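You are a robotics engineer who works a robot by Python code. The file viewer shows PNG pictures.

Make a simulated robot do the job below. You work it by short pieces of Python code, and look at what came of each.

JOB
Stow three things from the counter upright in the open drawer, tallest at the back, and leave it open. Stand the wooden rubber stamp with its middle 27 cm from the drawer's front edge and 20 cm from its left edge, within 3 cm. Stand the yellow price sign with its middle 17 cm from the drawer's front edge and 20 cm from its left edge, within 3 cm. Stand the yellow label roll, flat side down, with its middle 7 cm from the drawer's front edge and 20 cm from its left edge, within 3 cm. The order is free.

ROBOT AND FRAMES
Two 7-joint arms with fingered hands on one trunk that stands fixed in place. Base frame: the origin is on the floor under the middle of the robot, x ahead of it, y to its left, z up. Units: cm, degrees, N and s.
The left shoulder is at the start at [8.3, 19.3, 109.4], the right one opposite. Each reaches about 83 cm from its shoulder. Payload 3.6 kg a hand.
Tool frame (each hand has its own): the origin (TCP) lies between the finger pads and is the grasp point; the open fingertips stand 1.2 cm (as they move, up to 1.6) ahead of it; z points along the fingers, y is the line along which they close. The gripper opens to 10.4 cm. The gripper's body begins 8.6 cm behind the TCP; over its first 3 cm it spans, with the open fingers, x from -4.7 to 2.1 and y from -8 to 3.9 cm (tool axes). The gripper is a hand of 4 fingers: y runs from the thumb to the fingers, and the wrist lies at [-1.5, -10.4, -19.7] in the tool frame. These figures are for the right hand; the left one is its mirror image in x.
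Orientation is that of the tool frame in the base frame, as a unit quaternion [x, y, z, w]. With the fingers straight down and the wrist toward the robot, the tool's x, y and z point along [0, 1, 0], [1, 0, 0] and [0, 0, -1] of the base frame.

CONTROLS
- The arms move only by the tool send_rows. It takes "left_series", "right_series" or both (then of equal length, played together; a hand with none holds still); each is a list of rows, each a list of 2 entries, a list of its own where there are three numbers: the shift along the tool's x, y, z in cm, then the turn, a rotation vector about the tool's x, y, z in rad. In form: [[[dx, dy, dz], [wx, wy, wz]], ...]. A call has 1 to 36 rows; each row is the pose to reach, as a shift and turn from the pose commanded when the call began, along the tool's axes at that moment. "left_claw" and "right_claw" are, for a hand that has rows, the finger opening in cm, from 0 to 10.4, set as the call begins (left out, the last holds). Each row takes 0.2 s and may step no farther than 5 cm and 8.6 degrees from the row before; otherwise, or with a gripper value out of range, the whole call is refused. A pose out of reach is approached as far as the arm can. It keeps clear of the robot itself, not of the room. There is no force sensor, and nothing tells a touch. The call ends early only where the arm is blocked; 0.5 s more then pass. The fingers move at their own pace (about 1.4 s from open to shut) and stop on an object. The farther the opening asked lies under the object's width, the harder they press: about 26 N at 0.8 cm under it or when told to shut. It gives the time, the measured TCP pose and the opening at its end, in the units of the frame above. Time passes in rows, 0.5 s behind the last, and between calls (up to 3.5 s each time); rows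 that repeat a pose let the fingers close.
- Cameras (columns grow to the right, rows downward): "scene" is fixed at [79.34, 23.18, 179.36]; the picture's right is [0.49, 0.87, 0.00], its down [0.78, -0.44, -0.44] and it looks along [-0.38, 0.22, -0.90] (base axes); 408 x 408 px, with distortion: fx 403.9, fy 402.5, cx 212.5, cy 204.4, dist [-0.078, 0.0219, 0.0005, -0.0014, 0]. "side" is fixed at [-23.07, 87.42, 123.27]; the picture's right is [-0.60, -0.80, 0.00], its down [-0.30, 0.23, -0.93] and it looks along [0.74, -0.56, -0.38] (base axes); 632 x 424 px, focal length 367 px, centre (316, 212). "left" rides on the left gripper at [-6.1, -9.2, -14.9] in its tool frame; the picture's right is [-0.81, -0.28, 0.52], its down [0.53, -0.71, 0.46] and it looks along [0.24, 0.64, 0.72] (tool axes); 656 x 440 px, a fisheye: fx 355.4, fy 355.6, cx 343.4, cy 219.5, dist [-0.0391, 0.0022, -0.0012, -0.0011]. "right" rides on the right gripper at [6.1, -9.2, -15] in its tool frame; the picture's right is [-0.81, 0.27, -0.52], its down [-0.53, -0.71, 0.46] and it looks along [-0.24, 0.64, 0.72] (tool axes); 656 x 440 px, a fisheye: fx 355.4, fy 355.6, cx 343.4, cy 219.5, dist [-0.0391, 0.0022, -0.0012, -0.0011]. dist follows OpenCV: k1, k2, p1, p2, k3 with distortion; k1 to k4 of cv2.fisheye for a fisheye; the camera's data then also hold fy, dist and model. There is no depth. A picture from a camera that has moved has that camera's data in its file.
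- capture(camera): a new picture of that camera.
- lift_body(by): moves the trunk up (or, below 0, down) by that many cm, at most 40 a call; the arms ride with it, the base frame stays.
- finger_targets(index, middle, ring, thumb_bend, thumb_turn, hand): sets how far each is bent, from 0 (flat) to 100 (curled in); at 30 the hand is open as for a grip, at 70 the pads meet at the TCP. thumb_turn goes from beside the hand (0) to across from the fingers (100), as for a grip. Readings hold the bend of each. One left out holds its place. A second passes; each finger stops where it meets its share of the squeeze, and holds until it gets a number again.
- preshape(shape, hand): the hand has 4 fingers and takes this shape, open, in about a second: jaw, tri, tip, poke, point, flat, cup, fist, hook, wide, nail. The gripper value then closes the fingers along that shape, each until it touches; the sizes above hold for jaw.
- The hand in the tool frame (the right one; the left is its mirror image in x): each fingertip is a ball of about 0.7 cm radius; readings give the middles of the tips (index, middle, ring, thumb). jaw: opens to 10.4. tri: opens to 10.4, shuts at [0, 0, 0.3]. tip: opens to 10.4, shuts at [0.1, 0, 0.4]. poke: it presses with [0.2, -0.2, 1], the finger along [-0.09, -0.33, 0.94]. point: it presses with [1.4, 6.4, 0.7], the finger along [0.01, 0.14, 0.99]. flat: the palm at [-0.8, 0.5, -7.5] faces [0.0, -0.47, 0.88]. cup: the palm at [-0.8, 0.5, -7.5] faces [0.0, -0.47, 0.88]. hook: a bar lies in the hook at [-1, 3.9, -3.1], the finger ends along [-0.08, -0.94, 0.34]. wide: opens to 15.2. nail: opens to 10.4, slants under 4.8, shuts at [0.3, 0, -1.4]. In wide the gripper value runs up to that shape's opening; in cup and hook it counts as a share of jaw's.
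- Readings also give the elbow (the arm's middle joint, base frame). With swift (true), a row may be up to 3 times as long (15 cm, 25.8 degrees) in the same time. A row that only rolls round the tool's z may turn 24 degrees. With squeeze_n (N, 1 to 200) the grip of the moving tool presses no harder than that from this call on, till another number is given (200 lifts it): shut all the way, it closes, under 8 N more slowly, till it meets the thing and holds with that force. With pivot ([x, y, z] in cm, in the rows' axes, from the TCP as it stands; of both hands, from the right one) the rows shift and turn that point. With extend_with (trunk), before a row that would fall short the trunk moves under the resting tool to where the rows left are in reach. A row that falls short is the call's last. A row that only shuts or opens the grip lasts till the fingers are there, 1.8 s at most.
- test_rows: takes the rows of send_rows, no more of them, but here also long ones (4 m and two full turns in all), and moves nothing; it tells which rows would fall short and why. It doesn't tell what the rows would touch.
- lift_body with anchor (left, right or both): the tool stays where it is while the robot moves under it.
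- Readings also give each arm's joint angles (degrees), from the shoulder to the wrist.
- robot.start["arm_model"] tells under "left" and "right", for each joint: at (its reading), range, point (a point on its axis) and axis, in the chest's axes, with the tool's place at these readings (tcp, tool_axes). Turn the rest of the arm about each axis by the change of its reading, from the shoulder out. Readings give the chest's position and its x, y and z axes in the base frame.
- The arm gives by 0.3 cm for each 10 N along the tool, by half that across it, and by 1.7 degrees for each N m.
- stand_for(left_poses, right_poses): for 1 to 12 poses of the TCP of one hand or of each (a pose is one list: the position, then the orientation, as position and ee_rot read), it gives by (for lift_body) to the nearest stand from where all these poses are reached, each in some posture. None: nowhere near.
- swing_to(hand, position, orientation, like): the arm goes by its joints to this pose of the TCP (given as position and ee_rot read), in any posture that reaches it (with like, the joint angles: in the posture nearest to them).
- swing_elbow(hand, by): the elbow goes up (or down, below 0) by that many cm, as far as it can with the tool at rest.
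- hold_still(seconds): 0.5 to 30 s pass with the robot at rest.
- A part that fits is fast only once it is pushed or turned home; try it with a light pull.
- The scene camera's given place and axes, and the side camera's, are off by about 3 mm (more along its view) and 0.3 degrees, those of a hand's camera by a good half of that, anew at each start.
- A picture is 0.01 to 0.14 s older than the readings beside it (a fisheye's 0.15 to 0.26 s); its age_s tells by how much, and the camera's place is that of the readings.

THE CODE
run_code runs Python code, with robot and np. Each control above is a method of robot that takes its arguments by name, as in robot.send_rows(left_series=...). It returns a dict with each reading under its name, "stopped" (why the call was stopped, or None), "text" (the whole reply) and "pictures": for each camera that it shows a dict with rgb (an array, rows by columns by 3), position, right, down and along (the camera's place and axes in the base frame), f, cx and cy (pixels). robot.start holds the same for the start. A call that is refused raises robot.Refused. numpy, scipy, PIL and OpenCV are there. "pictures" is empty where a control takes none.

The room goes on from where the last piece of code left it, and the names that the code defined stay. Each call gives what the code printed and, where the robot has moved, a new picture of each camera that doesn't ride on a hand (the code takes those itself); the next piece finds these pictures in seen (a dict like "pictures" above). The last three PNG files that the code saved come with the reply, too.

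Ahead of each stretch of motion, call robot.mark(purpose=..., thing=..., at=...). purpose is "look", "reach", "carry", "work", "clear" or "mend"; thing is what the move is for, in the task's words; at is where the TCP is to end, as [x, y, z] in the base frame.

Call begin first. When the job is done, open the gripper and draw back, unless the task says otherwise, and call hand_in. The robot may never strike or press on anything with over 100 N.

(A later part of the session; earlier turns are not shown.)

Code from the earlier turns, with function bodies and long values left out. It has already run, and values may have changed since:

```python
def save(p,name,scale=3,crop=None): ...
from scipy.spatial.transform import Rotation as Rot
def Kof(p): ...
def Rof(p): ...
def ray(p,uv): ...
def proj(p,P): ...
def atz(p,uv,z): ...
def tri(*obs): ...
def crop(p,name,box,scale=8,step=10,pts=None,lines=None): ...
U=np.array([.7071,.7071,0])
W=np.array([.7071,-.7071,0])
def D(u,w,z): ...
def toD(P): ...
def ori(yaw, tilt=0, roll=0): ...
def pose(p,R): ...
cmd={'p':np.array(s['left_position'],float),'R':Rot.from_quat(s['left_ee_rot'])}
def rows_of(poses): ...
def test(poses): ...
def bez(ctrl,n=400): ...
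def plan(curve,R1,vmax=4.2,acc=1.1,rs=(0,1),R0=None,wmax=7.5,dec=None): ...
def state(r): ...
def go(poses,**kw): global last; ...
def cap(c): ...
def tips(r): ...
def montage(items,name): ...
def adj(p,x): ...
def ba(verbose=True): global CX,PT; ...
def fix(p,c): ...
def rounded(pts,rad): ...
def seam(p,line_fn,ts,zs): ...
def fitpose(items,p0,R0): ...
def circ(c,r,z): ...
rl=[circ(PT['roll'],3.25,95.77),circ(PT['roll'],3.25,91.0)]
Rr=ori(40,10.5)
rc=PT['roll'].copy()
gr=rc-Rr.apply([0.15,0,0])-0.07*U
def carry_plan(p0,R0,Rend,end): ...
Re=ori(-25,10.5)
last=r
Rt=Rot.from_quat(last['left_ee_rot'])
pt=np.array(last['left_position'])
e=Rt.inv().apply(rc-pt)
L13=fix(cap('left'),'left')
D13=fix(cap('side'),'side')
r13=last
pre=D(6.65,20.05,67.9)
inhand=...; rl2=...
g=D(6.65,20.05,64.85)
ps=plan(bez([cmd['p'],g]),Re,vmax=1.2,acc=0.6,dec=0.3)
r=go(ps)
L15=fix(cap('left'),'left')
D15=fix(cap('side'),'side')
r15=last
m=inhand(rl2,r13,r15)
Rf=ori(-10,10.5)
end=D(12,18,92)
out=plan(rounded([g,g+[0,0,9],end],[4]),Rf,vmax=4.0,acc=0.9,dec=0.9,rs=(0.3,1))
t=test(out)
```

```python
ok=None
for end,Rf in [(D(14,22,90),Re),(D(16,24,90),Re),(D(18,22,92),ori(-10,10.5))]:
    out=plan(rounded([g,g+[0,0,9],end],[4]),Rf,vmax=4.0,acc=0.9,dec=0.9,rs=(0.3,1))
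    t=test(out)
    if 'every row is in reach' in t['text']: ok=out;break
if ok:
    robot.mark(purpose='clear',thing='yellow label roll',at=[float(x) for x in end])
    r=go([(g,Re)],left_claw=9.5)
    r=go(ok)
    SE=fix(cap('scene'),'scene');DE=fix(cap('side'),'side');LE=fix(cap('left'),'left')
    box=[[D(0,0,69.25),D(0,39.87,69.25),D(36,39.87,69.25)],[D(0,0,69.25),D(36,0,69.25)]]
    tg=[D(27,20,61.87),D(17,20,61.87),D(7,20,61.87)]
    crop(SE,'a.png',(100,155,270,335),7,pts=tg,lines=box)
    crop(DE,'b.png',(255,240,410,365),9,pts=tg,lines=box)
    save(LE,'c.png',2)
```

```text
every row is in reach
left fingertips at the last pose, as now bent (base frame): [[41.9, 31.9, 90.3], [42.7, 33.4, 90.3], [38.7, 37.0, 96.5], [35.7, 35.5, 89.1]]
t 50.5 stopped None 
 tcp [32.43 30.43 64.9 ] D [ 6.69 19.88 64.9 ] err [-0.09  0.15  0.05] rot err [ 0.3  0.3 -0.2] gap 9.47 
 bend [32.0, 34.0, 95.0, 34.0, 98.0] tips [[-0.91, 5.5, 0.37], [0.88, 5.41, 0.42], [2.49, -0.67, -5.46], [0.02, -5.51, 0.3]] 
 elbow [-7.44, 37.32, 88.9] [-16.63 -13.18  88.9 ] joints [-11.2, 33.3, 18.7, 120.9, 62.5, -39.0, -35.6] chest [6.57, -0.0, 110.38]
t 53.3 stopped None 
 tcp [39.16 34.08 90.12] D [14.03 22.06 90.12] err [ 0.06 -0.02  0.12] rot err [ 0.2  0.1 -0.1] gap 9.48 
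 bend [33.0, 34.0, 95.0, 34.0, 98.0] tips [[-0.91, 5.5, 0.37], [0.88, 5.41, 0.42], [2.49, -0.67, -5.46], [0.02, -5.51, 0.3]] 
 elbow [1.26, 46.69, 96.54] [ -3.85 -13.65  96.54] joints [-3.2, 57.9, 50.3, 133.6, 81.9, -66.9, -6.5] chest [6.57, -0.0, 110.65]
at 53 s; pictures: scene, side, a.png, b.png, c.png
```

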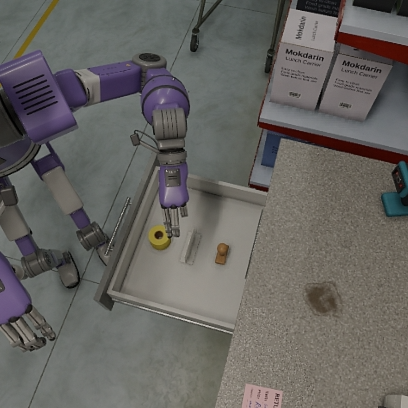

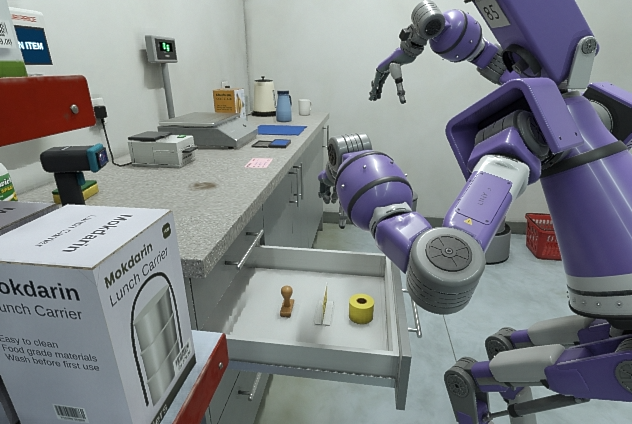

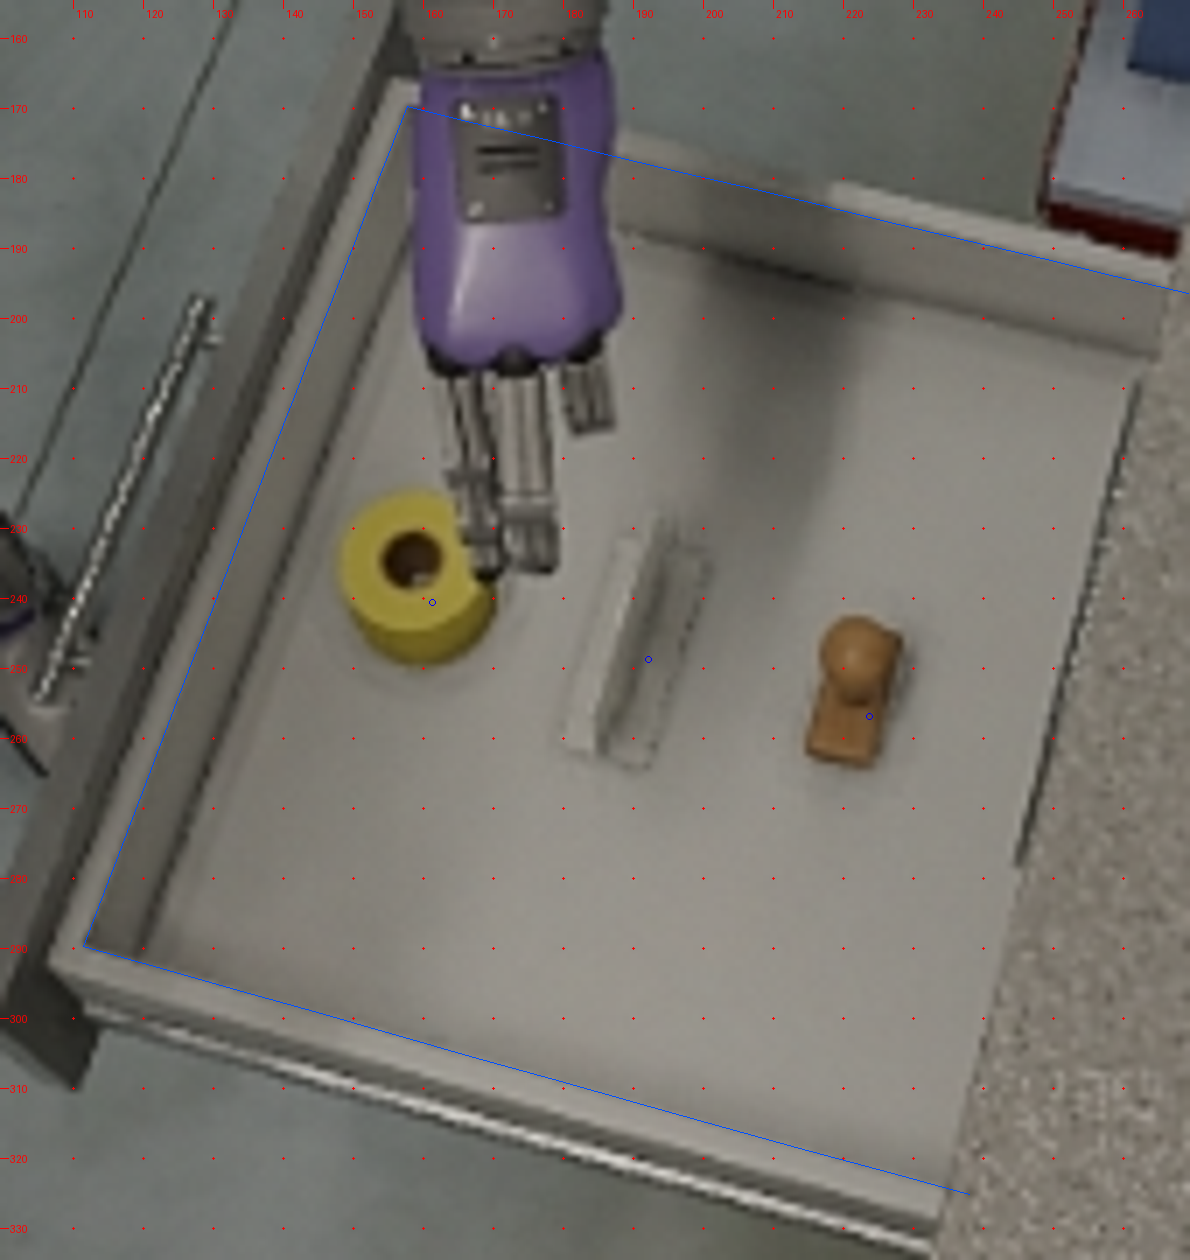

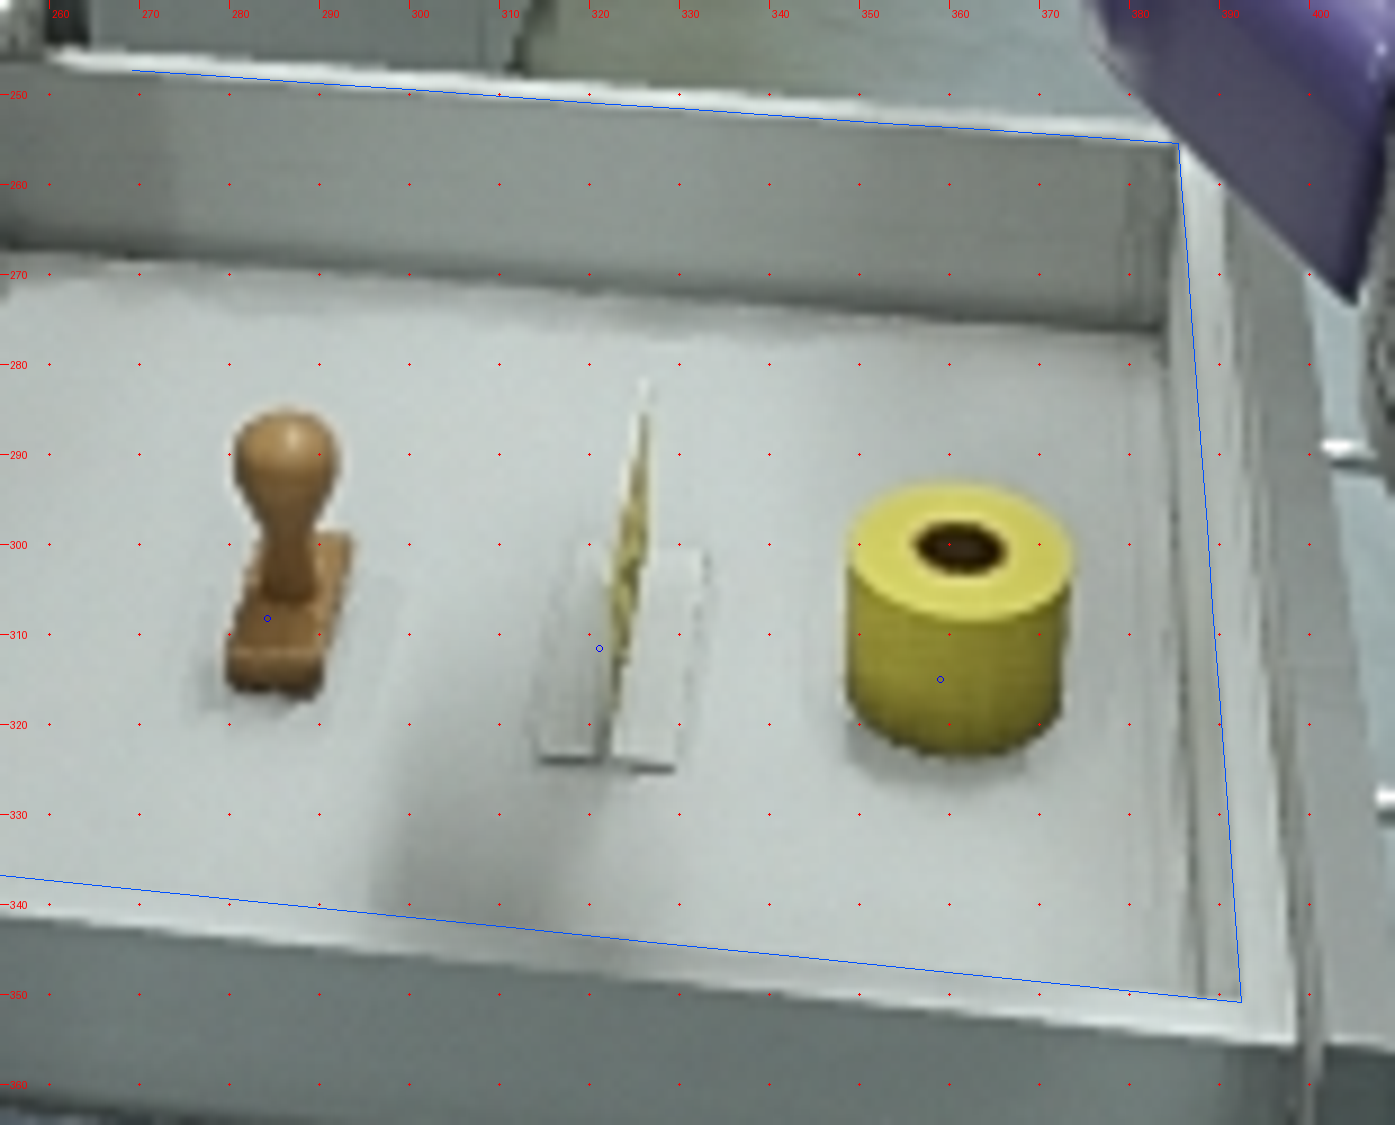

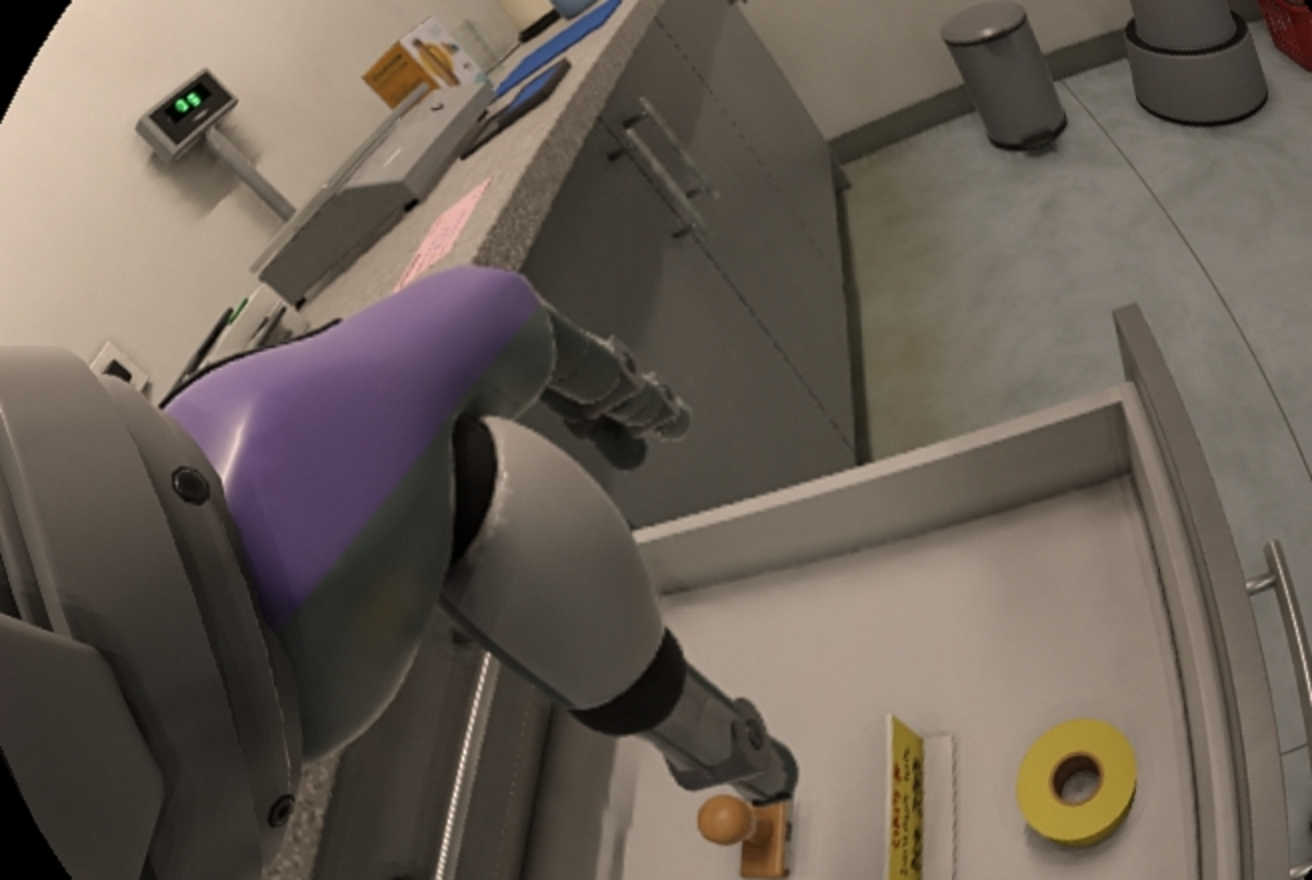

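```python
print('stamp',toD(tri((SE,(221.9,247.7)),(DE,(286.3,290.2)),(LE,(362.5,410)))[0]))
print('roll',toD(tri((SE,(158.3,234.6)),(DE,(361.2,300.5)),(LE,(538,389.5)))[0]))
c=[toD(atz(DE,uv,62.1)) for uv in [(314,323.5),(329.7,324.5),(333.3,300.7),(318.5,299.7)]]
print('sign',np.mean(c,0),c)
```

```text
stamp [26.14 19.38 68.04]
roll [ 6.66 19.84 66.54]
sign [16.2125 19.835  62.1   ] [array([18.13, 14.71, 62.1 ]), array([14.17, 14.9 , 62.1 ]), array([14.22, 24.93, 62.1 ]), array([18.33, 24.8 , 62.1 ])]
at 53 s; pictures: none, as the robot has not moved
```

Request:
hand_in()

```text
Handed in.
```

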